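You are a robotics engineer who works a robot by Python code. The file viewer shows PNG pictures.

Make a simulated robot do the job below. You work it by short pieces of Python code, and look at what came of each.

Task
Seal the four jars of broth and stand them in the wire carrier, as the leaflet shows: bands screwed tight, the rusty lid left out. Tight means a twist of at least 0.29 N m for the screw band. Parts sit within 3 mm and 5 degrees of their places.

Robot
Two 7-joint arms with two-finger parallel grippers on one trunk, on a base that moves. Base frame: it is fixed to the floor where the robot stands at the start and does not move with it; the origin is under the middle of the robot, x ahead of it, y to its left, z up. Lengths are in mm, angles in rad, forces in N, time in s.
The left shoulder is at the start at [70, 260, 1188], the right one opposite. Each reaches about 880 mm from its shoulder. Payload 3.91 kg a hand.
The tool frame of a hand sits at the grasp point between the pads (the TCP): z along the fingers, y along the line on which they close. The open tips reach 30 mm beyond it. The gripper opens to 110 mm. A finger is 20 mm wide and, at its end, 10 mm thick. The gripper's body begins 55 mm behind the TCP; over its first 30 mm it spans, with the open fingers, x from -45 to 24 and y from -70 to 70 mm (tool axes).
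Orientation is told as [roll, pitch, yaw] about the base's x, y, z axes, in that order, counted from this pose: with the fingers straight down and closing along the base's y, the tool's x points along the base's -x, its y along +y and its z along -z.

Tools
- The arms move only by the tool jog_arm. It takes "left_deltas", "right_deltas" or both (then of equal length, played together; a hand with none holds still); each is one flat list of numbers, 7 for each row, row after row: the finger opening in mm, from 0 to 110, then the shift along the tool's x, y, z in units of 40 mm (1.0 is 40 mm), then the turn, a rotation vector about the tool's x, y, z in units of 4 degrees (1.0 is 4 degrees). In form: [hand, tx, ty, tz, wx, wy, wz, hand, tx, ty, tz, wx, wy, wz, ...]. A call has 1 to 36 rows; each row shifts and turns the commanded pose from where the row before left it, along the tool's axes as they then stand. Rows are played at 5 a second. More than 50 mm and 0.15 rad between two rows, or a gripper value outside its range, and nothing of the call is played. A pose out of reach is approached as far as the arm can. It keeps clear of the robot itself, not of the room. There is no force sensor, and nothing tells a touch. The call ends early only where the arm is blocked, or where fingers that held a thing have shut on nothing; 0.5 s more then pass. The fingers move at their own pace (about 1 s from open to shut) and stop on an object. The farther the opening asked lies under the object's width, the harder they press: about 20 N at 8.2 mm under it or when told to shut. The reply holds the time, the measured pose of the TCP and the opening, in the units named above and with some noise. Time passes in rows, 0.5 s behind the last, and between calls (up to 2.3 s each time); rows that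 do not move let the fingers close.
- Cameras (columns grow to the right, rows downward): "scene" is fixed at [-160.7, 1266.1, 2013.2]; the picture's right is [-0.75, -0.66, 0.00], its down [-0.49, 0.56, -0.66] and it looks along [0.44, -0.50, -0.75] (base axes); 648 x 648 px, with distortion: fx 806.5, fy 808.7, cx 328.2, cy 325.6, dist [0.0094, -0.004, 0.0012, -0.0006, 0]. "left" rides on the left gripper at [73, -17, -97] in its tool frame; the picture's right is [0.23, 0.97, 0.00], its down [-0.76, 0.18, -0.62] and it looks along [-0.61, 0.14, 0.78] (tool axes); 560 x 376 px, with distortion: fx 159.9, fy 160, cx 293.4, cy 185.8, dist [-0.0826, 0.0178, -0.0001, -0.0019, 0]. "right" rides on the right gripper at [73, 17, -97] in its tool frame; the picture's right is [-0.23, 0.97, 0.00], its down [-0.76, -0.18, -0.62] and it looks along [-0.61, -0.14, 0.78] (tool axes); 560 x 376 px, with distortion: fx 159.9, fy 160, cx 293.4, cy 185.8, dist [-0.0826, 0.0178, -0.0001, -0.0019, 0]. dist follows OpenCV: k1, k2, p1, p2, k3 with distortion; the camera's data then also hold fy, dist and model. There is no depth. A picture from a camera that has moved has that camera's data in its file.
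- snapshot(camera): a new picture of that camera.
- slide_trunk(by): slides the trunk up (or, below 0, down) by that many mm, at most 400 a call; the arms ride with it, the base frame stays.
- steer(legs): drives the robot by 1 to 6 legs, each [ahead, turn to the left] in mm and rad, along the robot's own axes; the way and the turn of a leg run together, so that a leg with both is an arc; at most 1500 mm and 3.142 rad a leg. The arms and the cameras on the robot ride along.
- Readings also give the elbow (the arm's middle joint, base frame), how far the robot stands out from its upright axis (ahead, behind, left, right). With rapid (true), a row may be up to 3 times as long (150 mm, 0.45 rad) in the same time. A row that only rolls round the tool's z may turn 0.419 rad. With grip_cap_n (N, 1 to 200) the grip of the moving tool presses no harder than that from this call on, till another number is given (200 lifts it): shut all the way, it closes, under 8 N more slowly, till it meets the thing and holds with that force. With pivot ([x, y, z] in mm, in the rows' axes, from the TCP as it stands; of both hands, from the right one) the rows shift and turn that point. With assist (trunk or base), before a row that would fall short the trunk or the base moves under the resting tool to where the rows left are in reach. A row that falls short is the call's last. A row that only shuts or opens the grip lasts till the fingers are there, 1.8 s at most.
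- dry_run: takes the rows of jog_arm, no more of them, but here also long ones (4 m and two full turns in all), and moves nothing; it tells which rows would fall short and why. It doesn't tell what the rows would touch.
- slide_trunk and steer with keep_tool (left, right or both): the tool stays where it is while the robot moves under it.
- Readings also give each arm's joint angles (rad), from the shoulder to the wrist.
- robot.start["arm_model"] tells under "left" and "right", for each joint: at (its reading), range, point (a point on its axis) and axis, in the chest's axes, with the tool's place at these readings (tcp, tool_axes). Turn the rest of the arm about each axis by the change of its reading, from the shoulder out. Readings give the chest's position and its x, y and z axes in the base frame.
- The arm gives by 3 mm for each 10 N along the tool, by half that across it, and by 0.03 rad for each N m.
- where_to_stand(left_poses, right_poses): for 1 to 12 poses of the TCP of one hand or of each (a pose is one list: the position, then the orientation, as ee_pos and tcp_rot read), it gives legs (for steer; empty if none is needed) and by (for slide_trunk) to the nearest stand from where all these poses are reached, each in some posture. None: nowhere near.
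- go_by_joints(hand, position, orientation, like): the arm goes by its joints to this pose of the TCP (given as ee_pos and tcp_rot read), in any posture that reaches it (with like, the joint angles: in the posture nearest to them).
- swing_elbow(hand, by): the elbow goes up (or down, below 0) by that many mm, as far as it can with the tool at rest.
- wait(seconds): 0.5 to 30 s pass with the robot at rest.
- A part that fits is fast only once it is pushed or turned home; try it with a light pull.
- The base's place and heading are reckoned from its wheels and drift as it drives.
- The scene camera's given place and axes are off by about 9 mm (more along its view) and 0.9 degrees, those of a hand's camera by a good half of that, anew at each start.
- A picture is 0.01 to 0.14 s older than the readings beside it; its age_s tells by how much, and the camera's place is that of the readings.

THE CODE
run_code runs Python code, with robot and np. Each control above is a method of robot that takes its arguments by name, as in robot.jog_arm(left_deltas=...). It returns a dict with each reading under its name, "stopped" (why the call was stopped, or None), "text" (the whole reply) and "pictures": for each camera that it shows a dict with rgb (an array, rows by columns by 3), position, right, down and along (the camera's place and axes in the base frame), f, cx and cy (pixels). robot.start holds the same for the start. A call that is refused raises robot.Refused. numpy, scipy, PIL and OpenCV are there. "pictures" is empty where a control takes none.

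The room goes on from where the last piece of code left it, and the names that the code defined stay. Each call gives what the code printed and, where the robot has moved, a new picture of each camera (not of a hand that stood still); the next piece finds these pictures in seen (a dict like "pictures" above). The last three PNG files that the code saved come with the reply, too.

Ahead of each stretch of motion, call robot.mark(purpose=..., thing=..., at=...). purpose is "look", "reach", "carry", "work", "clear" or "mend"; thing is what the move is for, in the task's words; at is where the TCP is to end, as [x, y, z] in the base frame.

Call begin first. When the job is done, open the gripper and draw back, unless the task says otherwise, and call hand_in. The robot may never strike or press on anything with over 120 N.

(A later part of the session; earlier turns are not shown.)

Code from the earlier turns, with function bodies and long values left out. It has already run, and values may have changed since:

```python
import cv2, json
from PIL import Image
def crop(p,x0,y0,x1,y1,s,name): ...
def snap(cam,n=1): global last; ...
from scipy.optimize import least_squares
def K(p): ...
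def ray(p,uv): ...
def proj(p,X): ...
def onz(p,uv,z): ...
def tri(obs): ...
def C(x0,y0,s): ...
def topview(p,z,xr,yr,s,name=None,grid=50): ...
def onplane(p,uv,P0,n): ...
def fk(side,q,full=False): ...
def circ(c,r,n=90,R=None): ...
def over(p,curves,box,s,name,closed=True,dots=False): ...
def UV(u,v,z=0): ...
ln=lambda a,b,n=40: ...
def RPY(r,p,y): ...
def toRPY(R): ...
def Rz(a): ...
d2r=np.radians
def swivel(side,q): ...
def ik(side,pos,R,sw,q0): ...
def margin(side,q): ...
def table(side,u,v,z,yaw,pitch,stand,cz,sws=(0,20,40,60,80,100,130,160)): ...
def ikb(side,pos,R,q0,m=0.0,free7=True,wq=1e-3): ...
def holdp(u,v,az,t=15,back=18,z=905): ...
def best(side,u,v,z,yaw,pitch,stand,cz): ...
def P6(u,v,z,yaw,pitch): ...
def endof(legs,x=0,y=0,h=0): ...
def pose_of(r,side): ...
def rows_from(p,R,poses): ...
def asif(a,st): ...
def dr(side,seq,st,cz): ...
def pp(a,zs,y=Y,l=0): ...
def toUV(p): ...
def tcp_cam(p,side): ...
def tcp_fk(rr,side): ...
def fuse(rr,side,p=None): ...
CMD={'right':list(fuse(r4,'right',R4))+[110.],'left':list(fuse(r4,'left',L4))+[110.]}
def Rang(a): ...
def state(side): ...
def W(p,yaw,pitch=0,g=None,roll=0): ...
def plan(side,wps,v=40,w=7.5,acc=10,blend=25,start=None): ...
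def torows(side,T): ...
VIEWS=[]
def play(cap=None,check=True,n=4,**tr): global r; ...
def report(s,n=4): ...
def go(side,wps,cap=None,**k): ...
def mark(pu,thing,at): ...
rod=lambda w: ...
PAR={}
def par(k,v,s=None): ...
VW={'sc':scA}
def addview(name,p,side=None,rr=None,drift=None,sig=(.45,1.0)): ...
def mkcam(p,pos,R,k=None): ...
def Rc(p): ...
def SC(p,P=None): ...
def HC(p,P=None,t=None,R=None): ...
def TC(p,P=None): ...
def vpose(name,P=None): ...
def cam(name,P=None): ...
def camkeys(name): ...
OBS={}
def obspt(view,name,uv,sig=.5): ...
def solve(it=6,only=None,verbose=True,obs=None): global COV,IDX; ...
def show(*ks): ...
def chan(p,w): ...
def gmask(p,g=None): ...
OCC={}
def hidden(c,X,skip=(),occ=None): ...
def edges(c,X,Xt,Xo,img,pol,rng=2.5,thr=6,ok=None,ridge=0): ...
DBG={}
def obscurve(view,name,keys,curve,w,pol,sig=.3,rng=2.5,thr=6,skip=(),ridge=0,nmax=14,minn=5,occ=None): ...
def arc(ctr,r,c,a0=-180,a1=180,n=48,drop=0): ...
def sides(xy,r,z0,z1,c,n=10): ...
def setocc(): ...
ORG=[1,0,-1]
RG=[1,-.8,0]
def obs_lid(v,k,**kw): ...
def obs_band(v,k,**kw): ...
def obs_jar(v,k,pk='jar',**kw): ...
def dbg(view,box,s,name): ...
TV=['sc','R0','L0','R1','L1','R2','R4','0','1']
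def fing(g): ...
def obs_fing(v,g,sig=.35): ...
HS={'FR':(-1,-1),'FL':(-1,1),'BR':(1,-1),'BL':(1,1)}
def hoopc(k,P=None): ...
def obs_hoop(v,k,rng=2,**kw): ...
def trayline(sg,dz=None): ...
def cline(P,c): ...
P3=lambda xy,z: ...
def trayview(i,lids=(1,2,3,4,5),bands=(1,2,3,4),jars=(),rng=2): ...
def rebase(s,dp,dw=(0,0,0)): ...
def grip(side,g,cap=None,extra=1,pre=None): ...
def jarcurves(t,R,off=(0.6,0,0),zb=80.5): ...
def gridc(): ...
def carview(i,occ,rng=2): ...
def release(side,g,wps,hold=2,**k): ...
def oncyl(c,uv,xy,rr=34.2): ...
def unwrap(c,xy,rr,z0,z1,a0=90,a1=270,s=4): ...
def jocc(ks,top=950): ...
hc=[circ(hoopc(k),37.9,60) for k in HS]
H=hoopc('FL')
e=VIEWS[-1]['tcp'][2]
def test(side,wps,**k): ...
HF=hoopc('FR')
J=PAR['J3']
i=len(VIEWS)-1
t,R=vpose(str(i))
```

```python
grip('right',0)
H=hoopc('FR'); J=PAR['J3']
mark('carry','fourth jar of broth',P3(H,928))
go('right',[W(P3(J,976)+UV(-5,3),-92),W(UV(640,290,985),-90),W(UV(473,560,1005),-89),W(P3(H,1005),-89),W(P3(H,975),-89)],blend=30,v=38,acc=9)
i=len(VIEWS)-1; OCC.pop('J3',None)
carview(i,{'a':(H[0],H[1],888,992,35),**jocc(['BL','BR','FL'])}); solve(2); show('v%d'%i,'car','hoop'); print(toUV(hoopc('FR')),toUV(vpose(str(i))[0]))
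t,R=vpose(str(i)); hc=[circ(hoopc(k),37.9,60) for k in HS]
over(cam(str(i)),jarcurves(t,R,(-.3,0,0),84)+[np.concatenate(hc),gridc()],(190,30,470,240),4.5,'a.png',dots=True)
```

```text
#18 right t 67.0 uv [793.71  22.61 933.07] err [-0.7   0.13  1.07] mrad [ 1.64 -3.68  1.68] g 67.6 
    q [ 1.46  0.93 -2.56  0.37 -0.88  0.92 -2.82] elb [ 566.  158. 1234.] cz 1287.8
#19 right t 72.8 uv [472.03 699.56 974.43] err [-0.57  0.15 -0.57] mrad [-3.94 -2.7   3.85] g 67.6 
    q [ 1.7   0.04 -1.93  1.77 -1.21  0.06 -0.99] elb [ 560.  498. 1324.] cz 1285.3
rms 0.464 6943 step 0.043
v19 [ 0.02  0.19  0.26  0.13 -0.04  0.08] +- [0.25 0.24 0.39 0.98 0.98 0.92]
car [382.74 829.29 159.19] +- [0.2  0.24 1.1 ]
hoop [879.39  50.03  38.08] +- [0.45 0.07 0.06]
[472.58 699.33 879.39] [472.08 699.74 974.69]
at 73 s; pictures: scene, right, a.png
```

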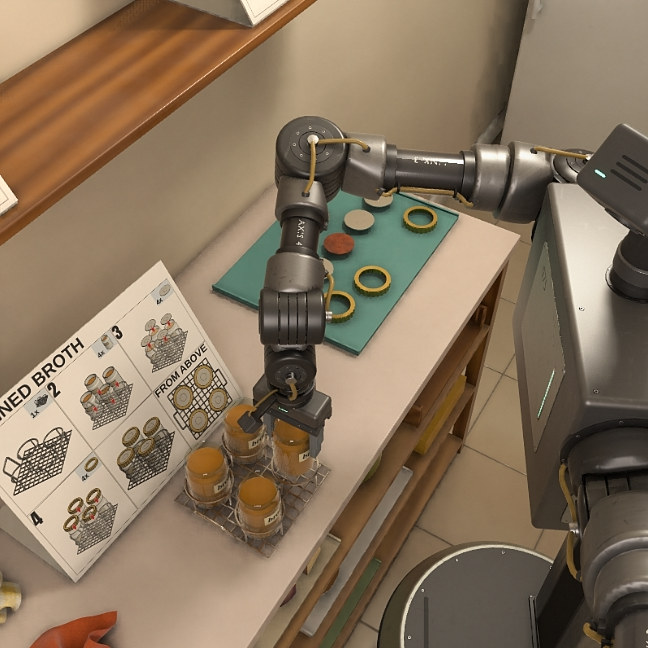

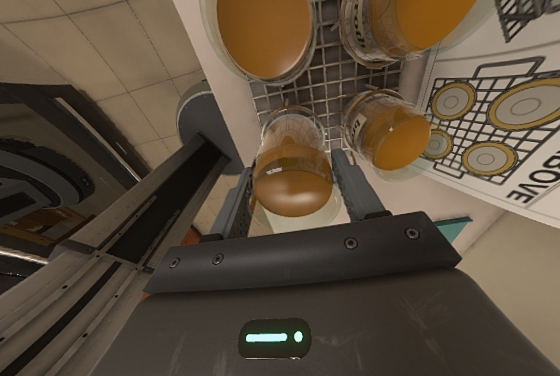

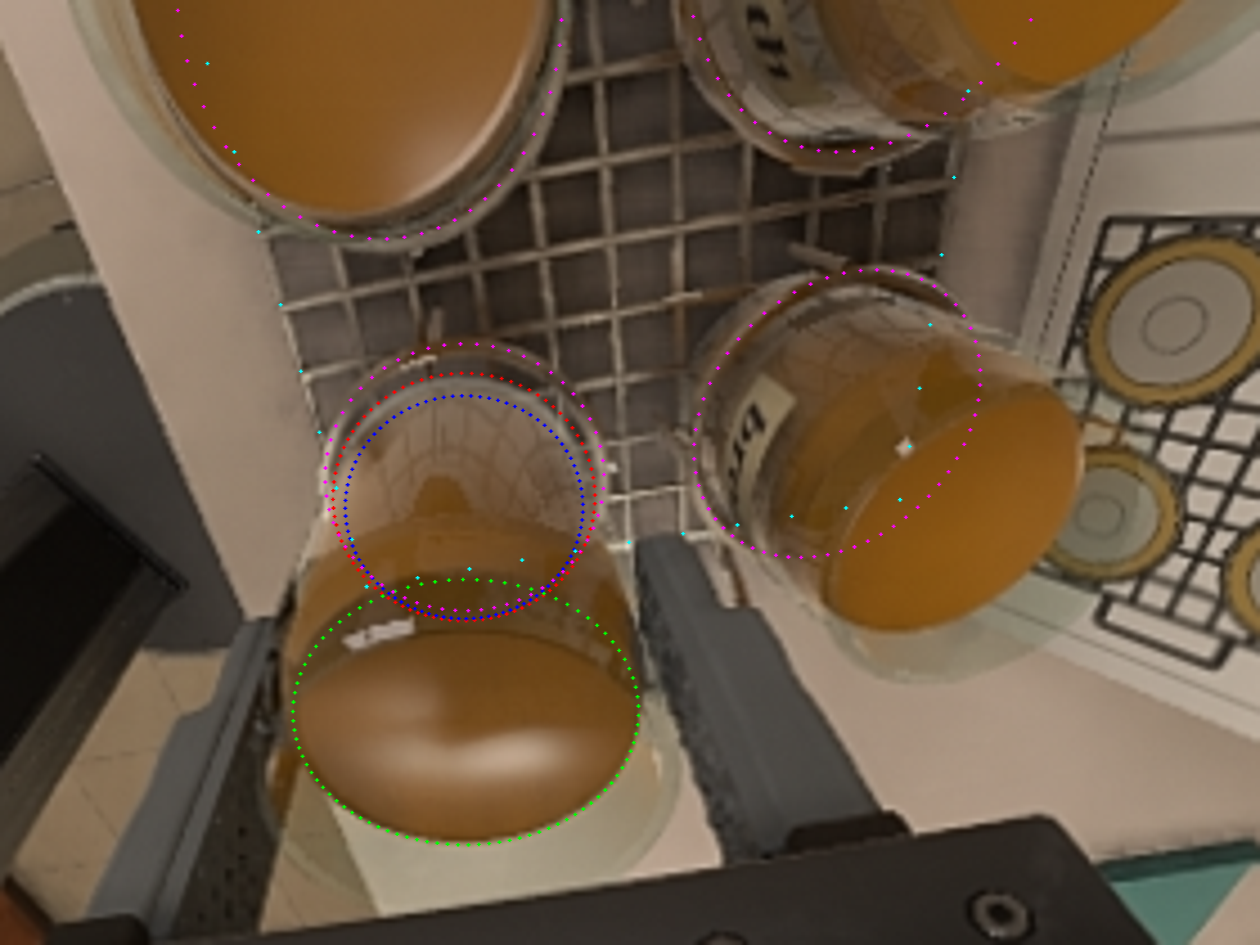

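```python
H=hoopc('FR')
go('right',[W(P3(H,928)+UV(0.2,0),-89)],v=12,acc=3.5)
e=VIEWS[-1]['tcp'][2]; assert 927.3<e<931.5,e
mark('clear','fourth jar of broth',P3(H,1000))
release('right',82,[W(P3(H,1000),-89)],acc=14)
i=len(VIEWS)-1
for k in HS: par('C'+k,hoopc(k)[:2]); OCC['C'+k]=(*hoopc(k)[:2],845,951,35)
par('cz',[-4],[.3]); par('rimr',[31.5,949.2])
def obs_cj(v,k,rng=2):
    obscurve(v,'C'+k+'t',['C'+k,'jar','cz'],lambda P,c:arc([*P['C'+k],P['jar'][2]+P['cz'][0]],P['jar'][3],c,-100,100,28),ORG,1,skip=['C'+k],rng=rng)
for j,ks in ((6,['BL']),(11,['BL','BR']),(14,['BL','BR']),(16,['BL','BR','FL']),(19,['BR']),(i,list(HS))):
    if str(j) not in VW: carview(j,jocc(ks))
    for k in ks:
        if np.linalg.norm(cam(str(j))['position'][:2]-PAR['C'+k])>55: obs_cj(str(j),k)
solve(3); show('car','hoop','jar','cz','lid','band',*['C'+k for k in HS])
for k in HS: print(k,PAR['C'+k]-hoopc(k)[:2])
over(cam(str(i)),[circ([*PAR['C'+k],PAR['jar'][4]+PAR['cz'][0]],31.3,40) for k in HS],(200,0,460,200),5,'a.png',dots=True)
over(cam('19'),[circ([*PAR['C'+k],PAR['jar'][4]+PAR['cz'][0]],31.3,40) for k in HS],(190,0,490,200),4.5,'b.png',dots=True)
```

```text
#20 right t 74.6 uv [472.48 699.92 929.11] err [-0.4   0.53  1.11] mrad [-2.83 -3.26  3.29] g 67.6 
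    q [ 1.61  0.03 -1.98  1.71 -1.16 -0.01 -1.04] elb [ 560.  506. 1291.] cz 1285.4
#21 right t 76.6 uv [ 472.43  699.68 1000.21] err [-0.21  0.32  0.21] mrad [-2.16 -3.42  3.29] g 81.4 
    q [ 1.75  0.05 -1.9   1.79 -1.22  0.1  -0.98] elb [ 559.  494. 1344.] cz 1287.4
rms 0.485 7520 step 0.135
car [382.56 829.33 160.17] +- [0.16 0.22 0.92]
hoop [879.76  50.03  38.18] +- [0.43 0.06 0.05]
jar [854.18  30.56 937.34  28.22 952.88  31.4 ] +- [0.43 0.06 0.42 0.07 0.44 0.17]
cz [-4.27] +- [0.22]
lid [865.16  32.39   0.87] +- [0.42 0.06 0.16]
band [863.95  28.15  36.82] +- [0.42 0.03 0.05]
CFR [341.3  772.97] +- [0.26 0.36]
CFL [325.64 869.91] +- [0.27 0.34]
CBR [439.91 787.6 ] +- [0.21 0.28]
CBL [424.7  884.92] +- [0.22 0.28]
FR [0.16 1.01]
FL [ 0.46 -0.83]
BR [-0.02 -0.32]
BL [ 0.73 -1.78]
at 77 s; pictures: scene, right, a.png, b.png
```

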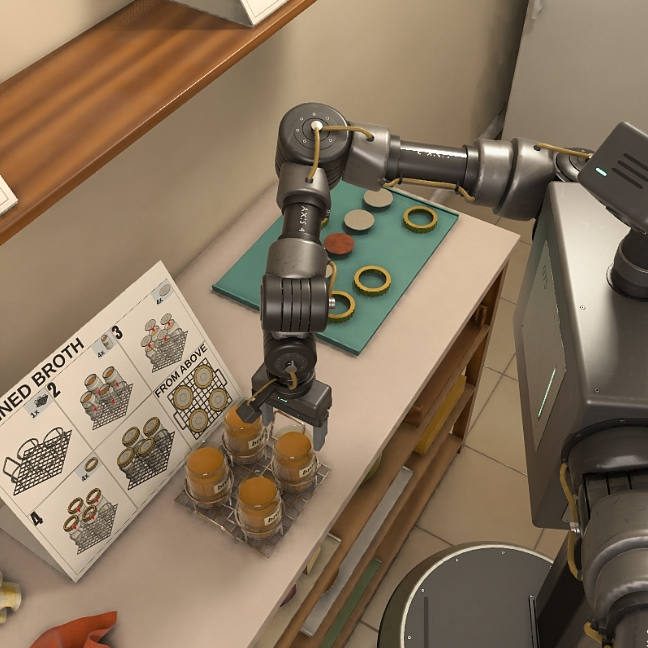

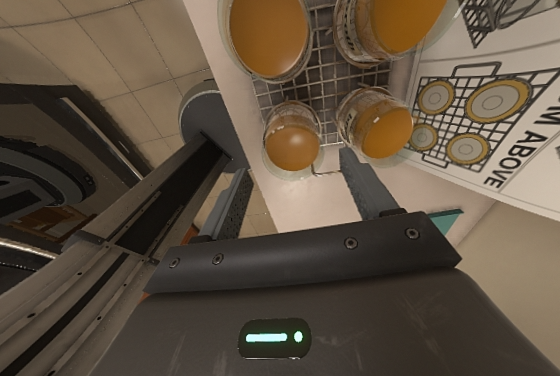

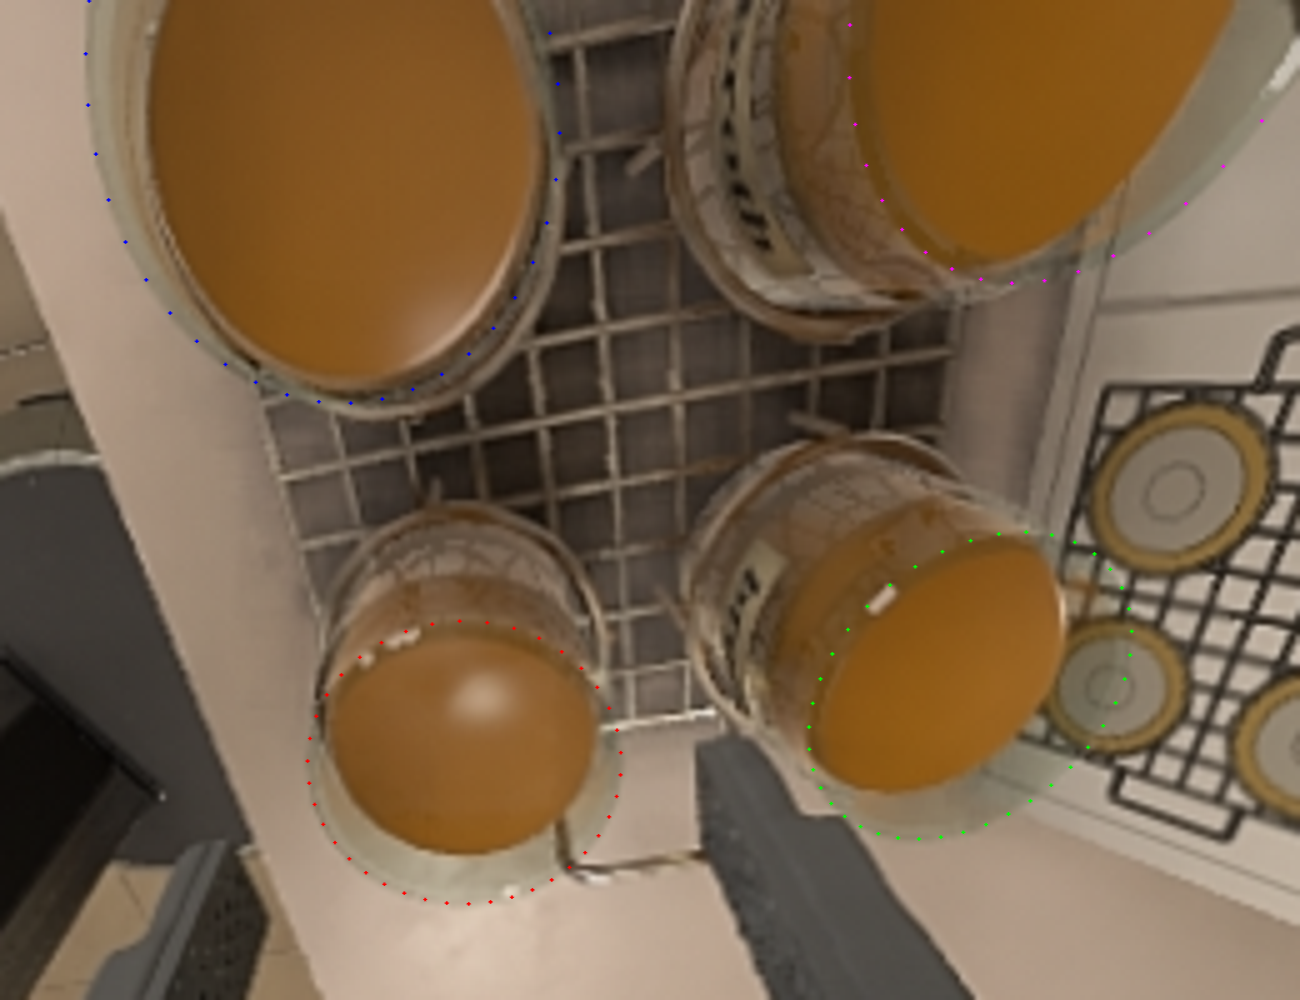

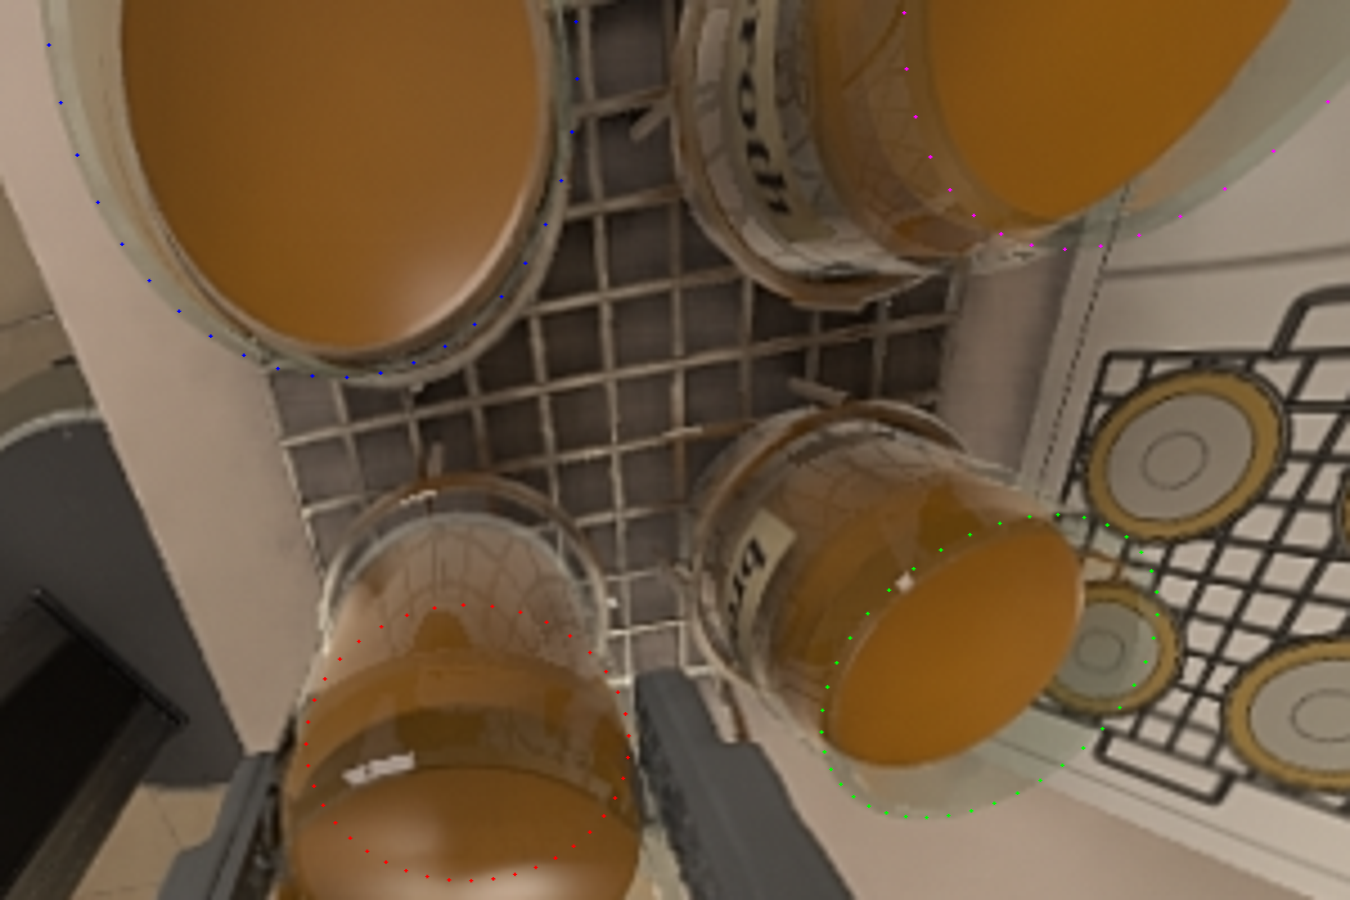

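```python
def clear(k,yaw,g,others):
    R=Rang([0,0,yaw]); P=np.array([[x,s*y,0] for x in np.linspace(-10,10,9) for s in (-1,1) for y in (g/2,g/2+10)])@R.T+P3(PAR[k],0)
    d=[np.linalg.norm(P[:,:2]-PAR[o],axis=1).min()-(32.3 if o[0]=='L' else 38) for o in others if o!=k]
    return min(d)
allp=['L1','L2','L3','L4','L5','B1','B2','B3','B4']; rest=list(allp)
for k in ['L1','L2','L4','L5','B1','B2','B4','B3']:
    print(k,toUV(P3(PAR[k],0))[:2],{y:round(clear(k,y,80 if k[0]=='L' else 90,rest)) for y in (-70,-80,-90,-100,-110,-120,-130,-140)}); rest.remove(k)
```

```text
L1 [683.27 363.71] {-70: -3, -80: -3, -90: -3, -100: 0, -110: 6, -120: 13, -130: 22, -140: 17}
L2 [683.53 275.67] {-70: 27, -80: 26, -90: 26, -100: 21, -110: 17, -120: 17, -130: 18, -140: 17}
L4 [683.84  99.49] {-70: 16, -80: 15, -90: 17, -100: 21, -110: 27, -120: 34, -130: 25, -140: 17}
L5 [683.78  11.45] {-70: 24, -80: 22, -90: 22, -100: 22, -110: 22, -120: 24, -130: 29, -140: 35}
B1 [600.96 341.58] {-70: 36, -80: 45, -90: 53, -100: 61, -110: 62, -120: 54, -130: 46, -140: 37}
B2 [573.54 242.5 ] {-70: 52, -80: 45, -90: 39, -100: 35, -110: 35, -120: 35, -130: 35, -140: 37}
B4 [780.87 137.19] {-70: 41, -80: 33, -90: 26, -100: 22, -110: 22, -120: 22, -130: 22, -140: 24}
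B3 [573.82  22.3 ] {-70: 118, -80: 124, -90: 132, -100: 141, -110: 150, -120: 158, -130: 156, -140: 148}
at 77 s; pictures: none, as the robot has not moved
```

```python
L=PAR['L1']; mark('reach','first clean lid',P3(L,892))
go('right',[W(UV(530,600,1000),-100),W(P3(L,925),-125,0,82),W(P3(L,892.5),-125)],blend=25,v=44,acc=9)
def obscurve(view,name,keys,curve,w,pol,sig=.3,rng=2.5,thr=6,skip=(),ridge=0,nmax=14,minn=5,occ=None,bias=None):
    c=cam(view); X,Xt,Xo=curve(PAR,c)
    good,uv,nn=edges(c,X,Xt,Xo,chan(c,w),pol,rng,thr,~hidden(c,X,skip,occ),ridge)
    OBS.pop((view,name),None); DBG.pop((view,name),None)
    if good.sum()<minn: return
    uv=uv[good];nn=nn[good]; sg=sig*max(1,np.sqrt(good.sum()/nmax))
    if bias is None: bias={'L':'bL','B':'bB'+name[-1],'J':'bJ'+name[-1],'C':'bJ'+name[-1]}.get(name[0])
    if bias:
        bias+=c.get('side','sc')
        if bias not in PAR: par(bias,[0],[.25])
    def fn(P):
        e=((proj(cam(view,P),curve(P,c)[0][good])-uv)*nn).sum(1)+(P[bias][0] if bias else 0)
        return np.sign(e)*2*sig*np.sqrt(np.log1p((e/(2*sig))**2))/sg
    OBS[view,name]=(camkeys(view)+keys+([bias] if bias else []),fn); DBG[view,name]=(uv,lambda:curve(PAR,c)[0])
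jo=lambda ks:{'J%d'%i:(*PAR['J%d'%i],848,956,37) for i in ks}
addview('22',VIEWS[22]); VW['sc2']=snap('scene',8)
for v,js in [(v,(1,2,3,4)) for v in TV+['2']]+[('7',(2,3,4)),('12',(3,4)),('17',(3,)),('22',())]:
    for k in range(1,6): obs_lid(v,'L%d'%k,rng=2,occ=jo(js))
    for k in range(1,5): obs_band(v,'B%d'%k,rng=2,occ=jo(js))
    for k in js:
        if any((v,'J%d%s'%(k,s)) in OBS for s in 'bstr'): obs_jar(v,'J%d'%k,rng=2,occ=jo(js))
# hoops that hold a jar mirror it: leave these out
for v,ks in {'4':['BL'],'5':['BL'],'6':['BL'],'9':['BL','BR'],'11':['BL','BR'],'14':['BL','BR','FL'],'16':['BL','BR','FL'],'19':list(HS),'21':list(HS)}.items():
    for k in ks: OBS.pop((v,'H'+k),None); DBG.pop((v,'H'+k),None)
solve(3); show('v22','mright','lid','band','jar','car','hoop',*[k for k in PAR if k[0]=='b' and k!='band'])
t,R=vpose('22'); print(R.T@(P3(PAR['L1'],PAR['lid'][0])-t))
dbg('22',(130,100,400,255),5,'a.png')
```

```text
#22 right t 80.3 uv [683.25 364.47 892.88] err [-0.16  0.75  0.38] mrad [-1.4  -1.44  1.56] g 81.4 
    q [ 1.59  0.88 -2.12  1.62 -1.04 -0.01 -1.34] elb [ 583.  186. 1281.] cz 1288.6
rms 0.434 7510 step 0.283
v22 [ 0.51  0.04  0.02 -0.62 -0.77  0.62] +- [0.22 0.2  0.23 0.83 0.83 0.73]
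mright [ 1.62 -0.44  3.98 -4.33  1.21 -5.38] +- [0.24 0.12 0.4  0.45 0.92 0.63]
lid [865.57  32.42   0.84] +- [0.42 0.06 0.16]
band [864.37  28.44  36.25] +- [0.42 0.05 0.08]
jar [853.72  30.87 937.51  28.19 953.61  31.12] +- [0.47 0.1  0.42 0.08 0.45 0.17]
car [382.36 828.57 156.92] +- [0.2  0.24 1.25]
hoop [880.25  49.93  37.88] +- [0.44 0.08 0.06]
bLsc [0.03] +- [0.04]
bBisc [-0.14] +- [0.05]
bBosc [0.21] +- [0.07]
bJbsc [-0.32] +- [0.1]
bJssc [-0.16] +- [0.08]
bJtsc [0.05] +- [0.07]
bJrsc [-0.13] +- [0.1]
bLright [-0.03] +- [0.03]
bBiright [-0.21] +- [0.03]
bBoright [0.31] +- [0.04]
bJbright [-0.34] +- [0.07]
bJsright [-0.15] +- [0.06]
bJtright [0.04] +- [0.05]
bJrright [-0.08] +- [0.08]
bLleft [-0.] +- [0.04]
bBileft [-0.17] +- [0.04]
bBoleft [0.35] +- [0.06]
bJbleft [-0.39] +- [0.09]
bJsleft [-0.31] +- [0.08]
bJtleft [0.07] +- [0.08]
bJrleft [-0.13] +- [0.11]
[-0.91 -0.17 27.33]
at 80 s; pictures: scene, right, a.png
```

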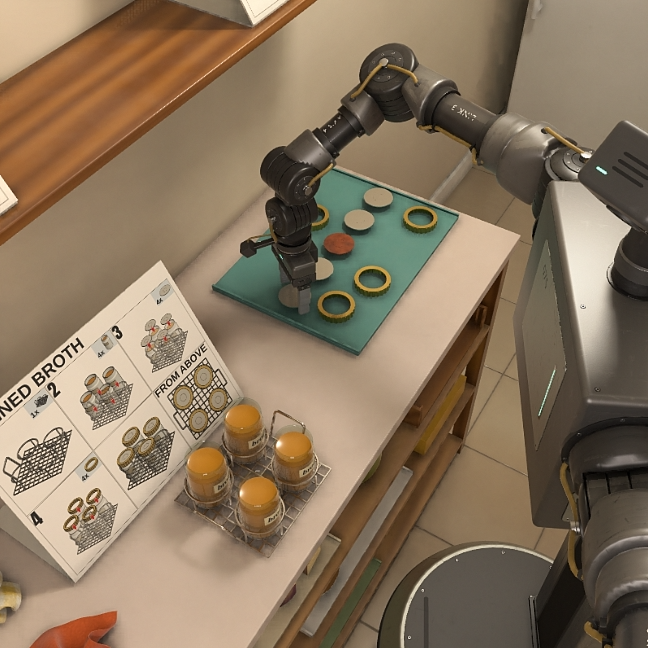

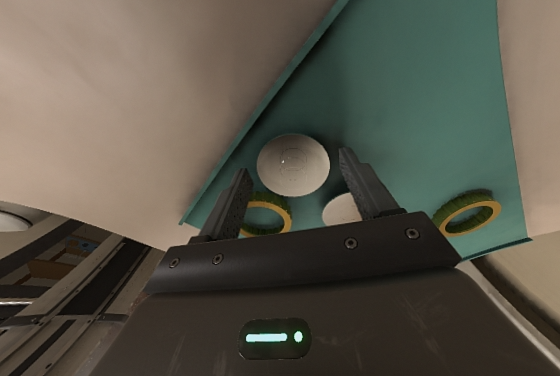

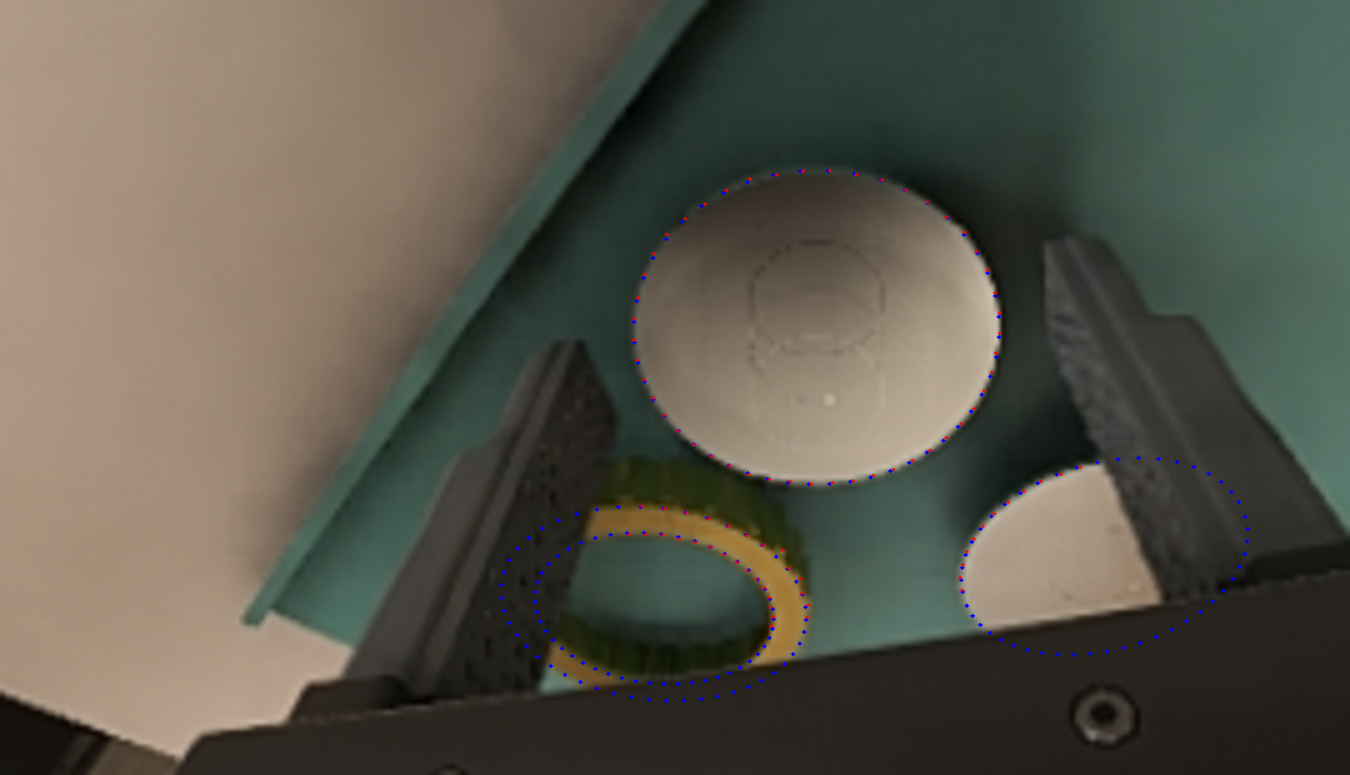

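```python
def nudge(side,d):
    a=state(side); a[:3]+=CMD[side][1]@np.array(d,float); return a
grip('right',0,cap=6,pre=nudge('right',[-.9,-.1,1.6]),extra=1)
def fit_tool(p,circles,x0,tilt=30,name=None,box=(215,105,375,235),rngs=(3,2,1.5)):
    """pose [x,y,z,rx,ry(mrad)] in the tool frame of a part given by circles (r,dz,chan,pol,bias,drop,a0,a1)"""
    c=TC(p); x=np.r_[x0,0,0][:5].astype(float)
    def cur(x,ci):
        r_,dz,w,pol,b,drop,a0,a1=ci; R=rod([x[3]/1e3,x[4]/1e3,0]); aa=d2r(np.linspace(a0,a1,60,endpoint=False)); a=aa+np.arctan2(-c['position'][1],-c['position'][0])
        e=np.c_[np.cos(a),np.sin(a),0*a]; X=r_*e; X[:,2]=dz+drop*(np.cos(aa)<-.45); X=X@R.T+x[:3]
        return X,X+.1*np.c_[-e[:,1],e[:,0],0*a]@R.T,X+.1*e@R.T
    for rng in rngs:
        E=[edges(c,*cur(x,ci),chan(c,ci[2]),ci[3],rng,4) for ci in circles]
        f=lambda x:np.concatenate([((((proj(c,cur(x,ci)[0])-uv)*nn).sum(1)+ci[4])[g])/.3 for ci,(g,uv,nn) in zip(circles,E)]+[np.repeat(x[3:]/tilt/3,9)])
        o=least_squares(f,x,loss='cauchy',f_scale=1.5,x_scale=[1,1,1,20,20]); x=o.x
    print('in hand',x,'rms px %.2f'%(.3*np.sqrt(np.median(o.fun[:-18]**2))),[int(e[0].sum()) for e in E])
    if name: over(c,[cur(x,ci)[0] for ci in circles],box,6,name,dots=True)
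    return x
LIDC=[(32.42,0,RG,1,-.03,.85,-180,180)]
xl=fit_tool(VIEWS[-1],LIDC,[0,0,25.7],name='a.png')
```

```text
#23 right t 82.5 uv [683.73 363.78 892.01] err [0.91 0.92 1.11] mrad [-1.58 -1.6   2.39] g 64.2 
    q [ 1.59  0.88 -2.12  1.62 -1.04 -0.01 -1.34] elb [ 582.  192. 1280.] cz 1288.6
in hand [-0.1  -0.03 25.43  5.41  1.99] rms px 0.13 [42]
at 83 s; pictures: scene, right, a.png
```

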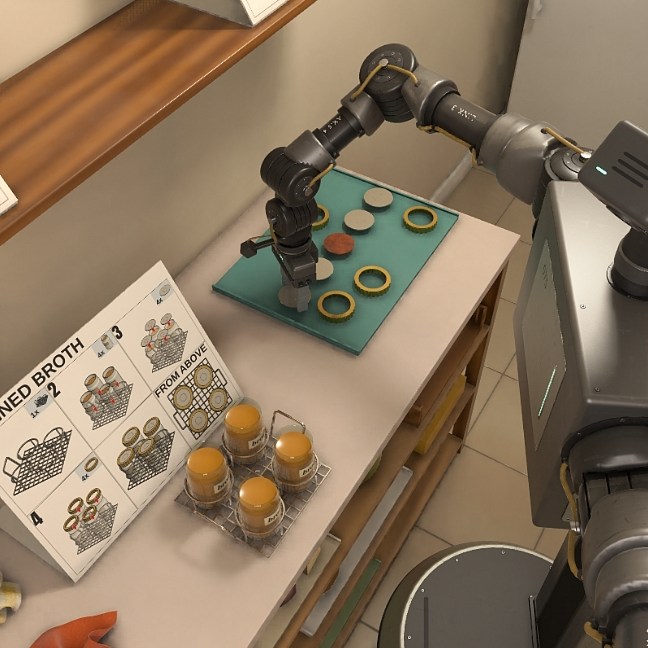

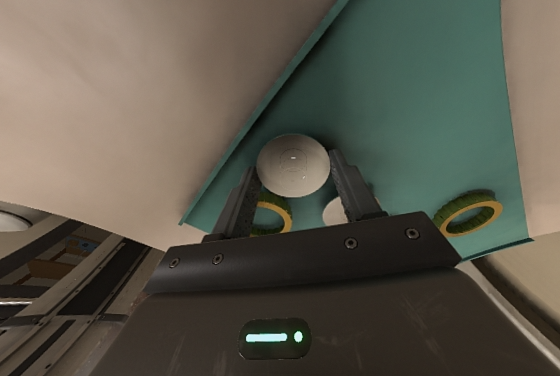

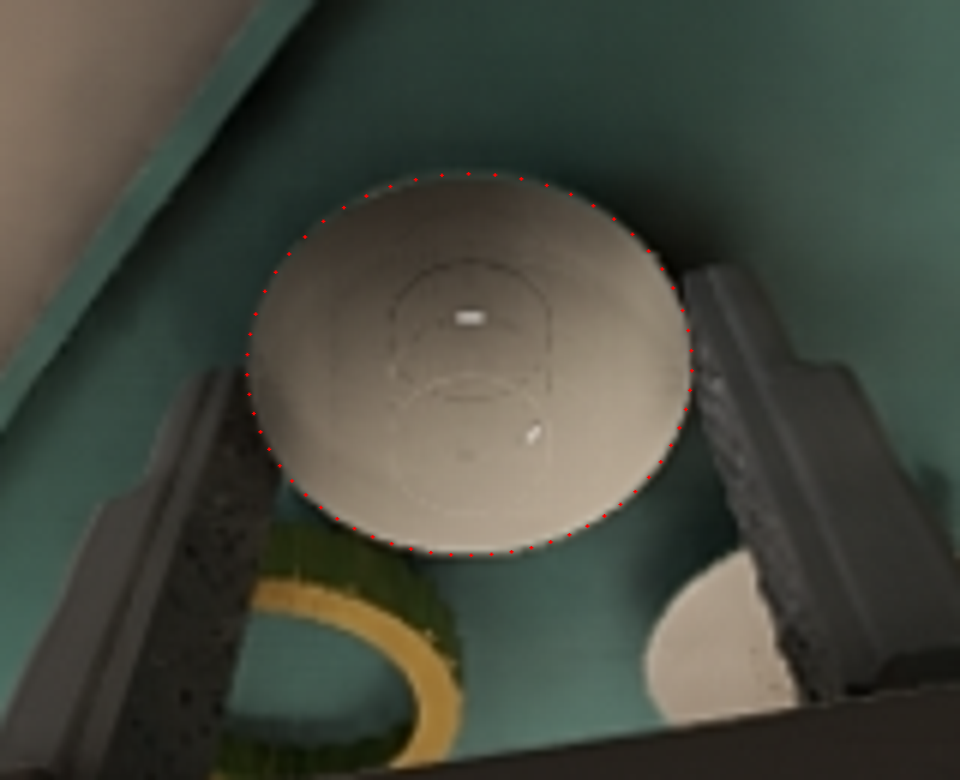

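```python
def obs_cj(v,k,rng=2,rim=True):
    obscurve(v,'C'+k+'t',['C'+k,'jar','cz'],lambda P,c:arc([*P['C'+k],P['jar'][2]+P['cz'][0]],P['jar'][3],c,-90,90,28),ORG,1,skip=['C'+k],rng=rng)
    if rim: obscurve(v,'C'+k+'r',['C'+k,'jar','cz'],lambda P,c:arc([*P['C'+k],P['jar'][4]+P['cz'][0]],P['jar'][5],c,-90,90,28),[-1,.5,0],1,skip=['C'+k],rng=1.5,thr=2.5,sig=.45)
for it in range(2):
    for j,ks in ((6,['BL']),(11,['BL','BR']),(14,['BL','BR']),(16,['BL','BR','FL']),(19,['BR','BL']),(21,list(HS)),('sc2',list(HS))):
        for k in ks:
            if np.linalg.norm(cam(str(j))['position'][:2]-PAR['C'+k])>55: obs_cj(str(j),k)
    solve(2)
show('car','hoop','jar','cz',*['C'+k for k in HS],*['v%d'%j for j in (4,5,6,9,11,14,16,19,21)])
for k in HS: print(k,toUV(P3(PAR['C'+k],0)),toUV(P3(PAR['C'+k]-hoopc(k)[:2],0)))
dbg('sc2',(170,390,340,560),6,'a.png')
over(cam('sc2'),[np.concatenate([circ(hoopc(k),37.9,60) for k in HS]),gridc()],(170,390,340,560),6,'b.png',dots=True)
```

```text
rms 0.444 7933 step 0.119
rms 0.442 7937 step 0.019
car [382.45 828.6  156.38] +- [0.19 0.23 1.23]
hoop [880.39  49.91  37.84] +- [0.43 0.08 0.06]
jar [853.66  30.89 937.48  28.13 953.09  31.46] +- [0.47 0.1  0.41 0.08 0.43 0.11]
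cz [-4.26] +- [0.21]
CFR [340.91 773.25] +- [0.22 0.29]
CFL [325.24 870.17] +- [0.24 0.28]
CBR [439.59 787.88] +- [0.19 0.27]
CBL [424.48 885.21] +- [0.19 0.26]
v4 [ 0.11 -0.46  0.21 -0.23 -0.07  0.51] +- [0.28 0.26 0.34 0.98 0.96 0.95]
v5 [ 0.17 -0.3   0.1  -0.16  0.06  0.16] +- [0.36 0.33 0.35 1.   0.97 0.99]
v6 [ 0.39 -0.36 -0.    0.35 -0.05 -0.08] +- [0.22 0.26 0.31 0.93 0.94 0.92]
v9 [-0.01  0.21  0.18  0.19  0.22  0.01] +- [0.26 0.23 0.35 0.97 0.96 0.94]
v11 [-0.58 -0.06  0.09  0.08  0.09 -0.36] +- [0.21 0.22 0.26 0.95 0.93 0.9 ]
v14 [-0.12 -0.12 -0.08  0.04  0.03 -0.05] +- [0.3  0.26 0.3  0.99 0.97 0.98]
v16 [ 0.16  0.32 -0.22  0.22 -0.18  0.2 ] +- [0.23 0.23 0.25 0.91 0.92 0.85]
v19 [-0.13  0.43 -0.01  0.33  0.08  0.14] +- [0.24 0.22 0.26 0.96 0.97 0.91]
v21 [ 0.05  0.56 -0.4   0.    0.12  0.41] +- [0.22 0.22 0.25 0.95 0.94 0.85]
FR [472.45 700.66   0.  ] [0.29 1.69 0.  ]
FL [474.19 798.82   0.  ] [-0.13  0.07  0.  ]
BR [572.16 697.58   0.  ] [0.21 0.78 0.  ]
BL [574.53 796.05   0.  ] [ 0.41 -0.55  0.  ]
at 83 s; pictures: a.png, b.png
```

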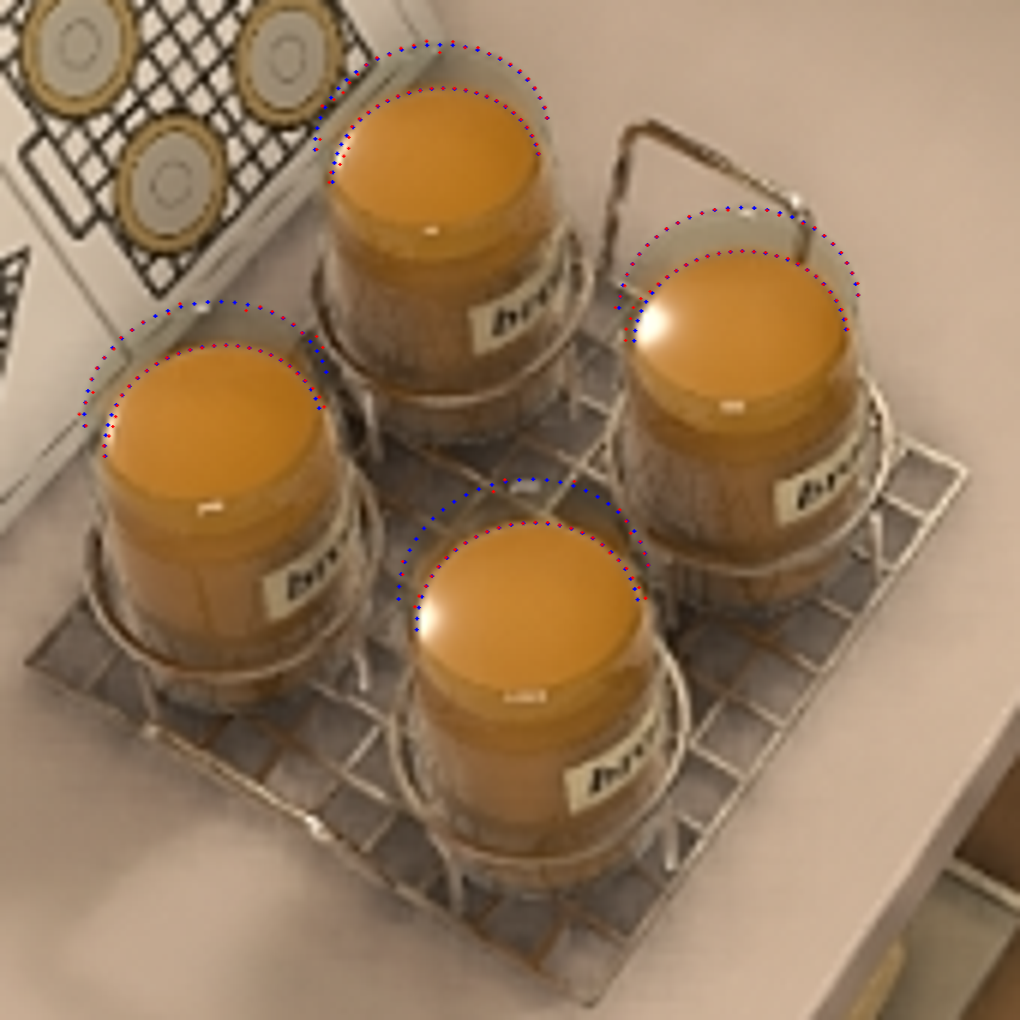

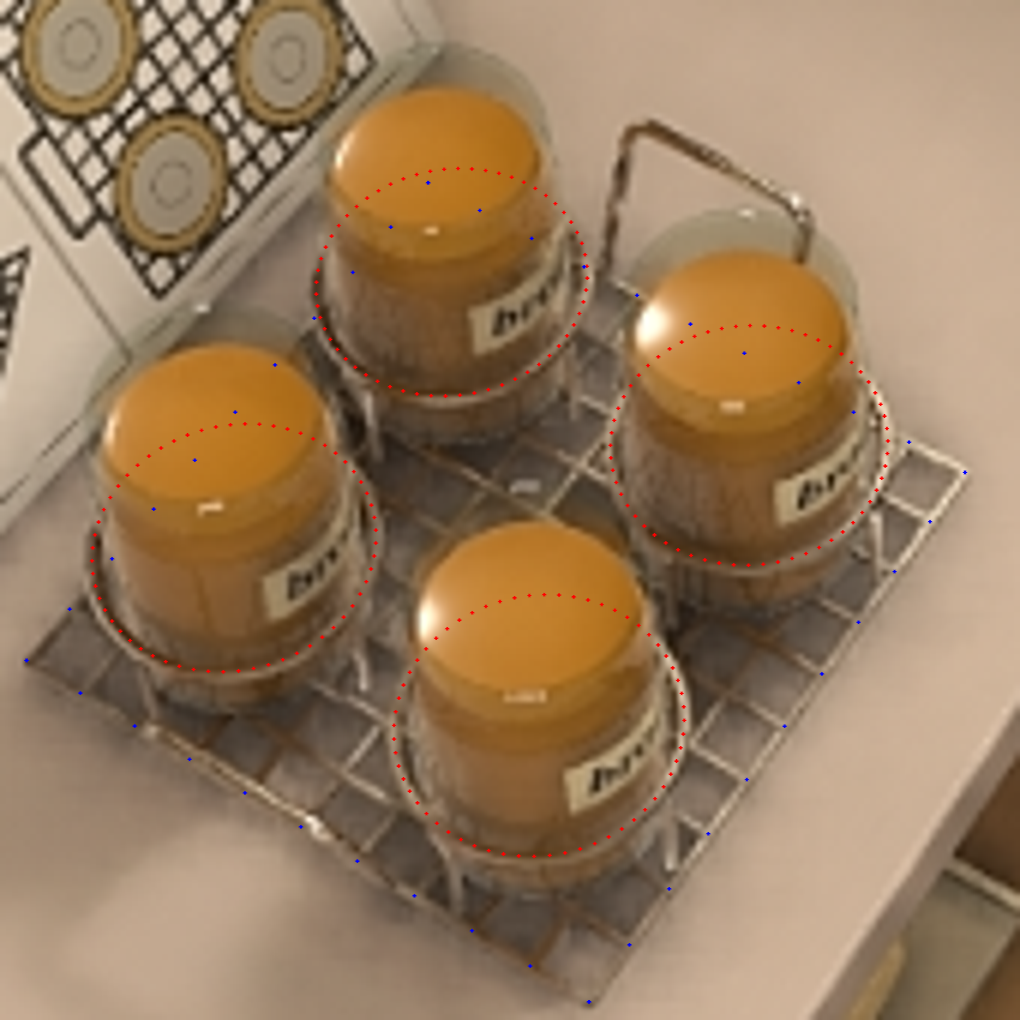

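```python
L=PAR['L1']; Cj=PAR['CBL']-[.3,.1]
mark('carry','first clean lid',P3(Cj,975.5))
go('right',[W(P3(L,925),-125),W(UV(585,560,1003),-110),W(P3(Cj,1003),-110),W(P3(Cj,987),-110)],blend=25,v=42,acc=9)
def localize(js,hoops=(),it=2,extra=None):
    i=len(VIEWS)-1; v=str(i)
    if v not in VW: addview(v,VIEWS[i])
    for _ in range(it):
        for k in js:
            if np.linalg.norm(cam(v)['position'][:2]-PAR['C'+k])>55: obs_cj(v,k)
        if extra: extra(v)
        solve(2,only=['v'+v],verbose=False)
    show('v'+v); return v
v=localize(['FL'])
xl=fit_tool(VIEWS[-1],[(32.42,0,[0,0,1],0,0,.85,-180,180)],[0,0,25.5],rngs=(2,1.5))
t,R=vpose(v); print('lid - jar',toUV(t+R@xl[:3]-P3(PAR['CBL'],948.8)))
rim=lambda k:circ([*PAR['C'+k],948.8],31.4,40); bro=lambda k:circ([*PAR['C'+k],933.2],28.1,40)
over(cam(v),[np.concatenate([rim(k) for k in HS]),np.concatenate([bro(k) for k in HS]),circ(t+R@xl[:3],32.4,40),gridc()],(130,80,400,240),5,'a.png',dots=True)
```

```text
#24 right t 86.3 uv [573.1  796.66 986.46] err [-1.21  0.45 -0.54] mrad [ 0.12  0.28 -3.26] g 64.2 
    q [ 1.67 -0.19 -2.01  0.97 -1.23  0.34 -1.14] elb [ 512.  569. 1311.] cz 1288.2
v24 [ 0.11 -0.03 -0.11  0.01 -0.09  0.02] +- [0.33 0.29 0.32 0.99 0.96 0.98]
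in hand [ 0.52  0.03 24.77  0.33 -2.36] rms px 0.20 [42]
lid - jar [-1.12  1.05 12.78]
at 86 s; pictures: scene, right, a.png
```

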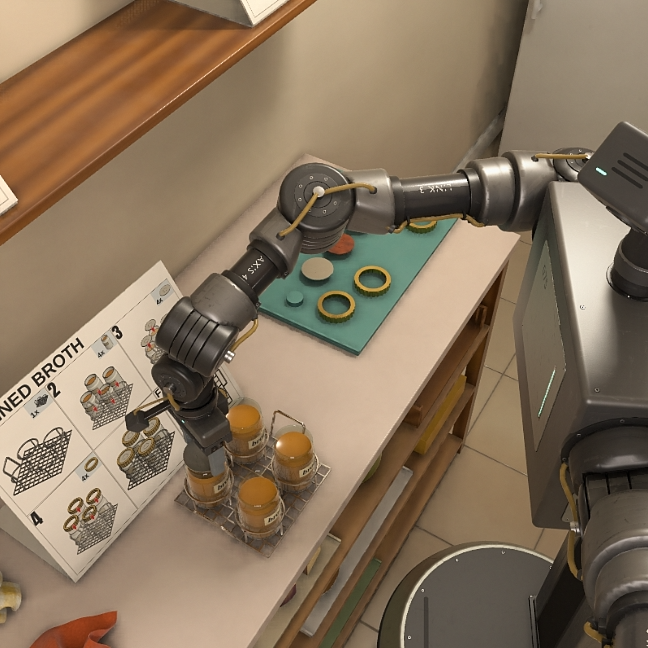

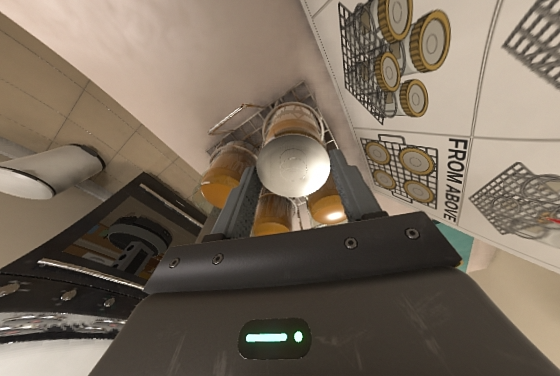

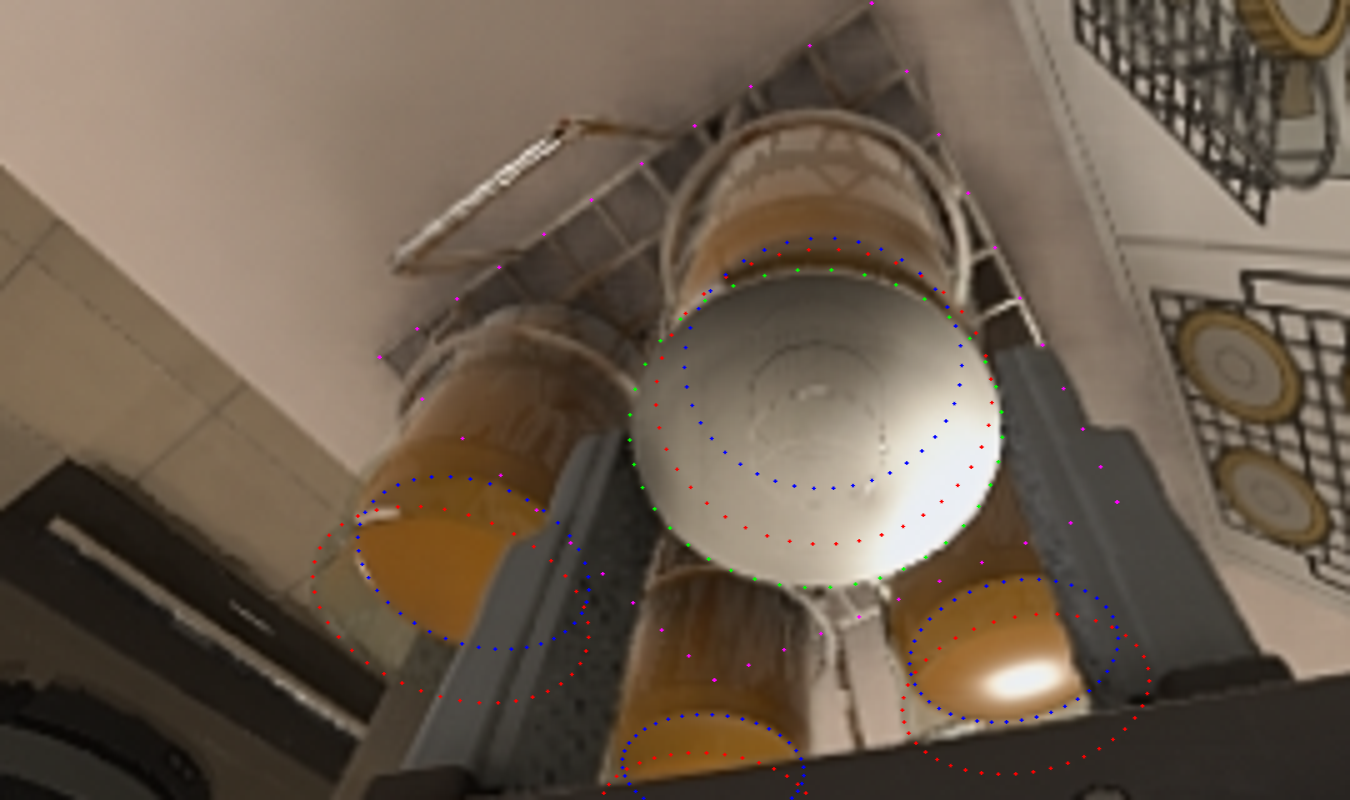

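```python
Pl=np.array([PAR['lf%d'%i] for i in range(5)]+[onz(cam('sc'),(75,582),843),onplane(cam('sc'),(161,260),PAR['lf0'],[-.12,.99,0])])
ea=Pl[5]-Pl[0]; ea[2]=0; ea/=np.linalg.norm(ea)
Q=Pl[:5]-Pl[:5].mean(0); Q-=np.outer(Q@ea,ea); eb=np.linalg.svd(Q)[2][0]; eb*=np.sign(eb[2]); en=np.cross(ea,eb)
O=Pl[0]+en*((Pl[:5].mean(0)-Pl[0])@en); print(ea,eb,(Pl-O)@en)
LS=2
def rect(c,ab0=(0,0),size=(410,290)):
    A,B=np.meshgrid(np.arange(size[0]*LS)/LS+ab0[0],np.arange(size[1]*LS)/LS+ab0[1]); X=O+A.reshape(-1,1)*ea+B.reshape(-1,1)*eb
    uv=proj(c,X).reshape(*A.shape,2).astype(np.float32); d=X-c['position']
    im=cv2.remap(chan(c,[.3,.4,.3]),uv[...,0],uv[...,1],cv2.INTER_CUBIC)
    m=np.ones(c['rgb'].shape[:2],np.float32); m[:3]=m[-3:]=0; m[:,:3]=m[:,-3:]=0
    if 'side' in c: m*=1-gmask(c)
    ok=(cv2.remap(m,uv[...,0],uv[...,1],cv2.INTER_LINEAR)>.99)&((d@c['along'])/np.linalg.norm(d,axis=1)>.38).reshape(A.shape)
    h=hidden(c,X.reshape(*A.shape,3)[::10,::10].reshape(-1,3),occ={k:(*hoopc(k)[:2],845,962,42) for k in HS}).reshape(A[::10,::10].shape)
    ok&=cv2.resize(h.astype(np.float32),A.shape[::-1])<.01
    return im,ok
ims=[]
for v in ('6','11','21','24','0','sc'):
    im,ok=rect(cam(v)); ims.append(np.clip(im*(.3+.7*ok),0,255)[::-1,::-1])
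Image.fromarray(np.block([ims[:2],ims[2:4],ims[4:]]).astype(np.uint8)).resize((1230,1305)).save('a.png')
```

```text
[-0.13  0.99  0.  ] [0.49 0.06 0.87] [ 0.69 -0.08 -1.09  0.92 -0.44  1.54  2.08]
at 86 s; pictures: a.png
```

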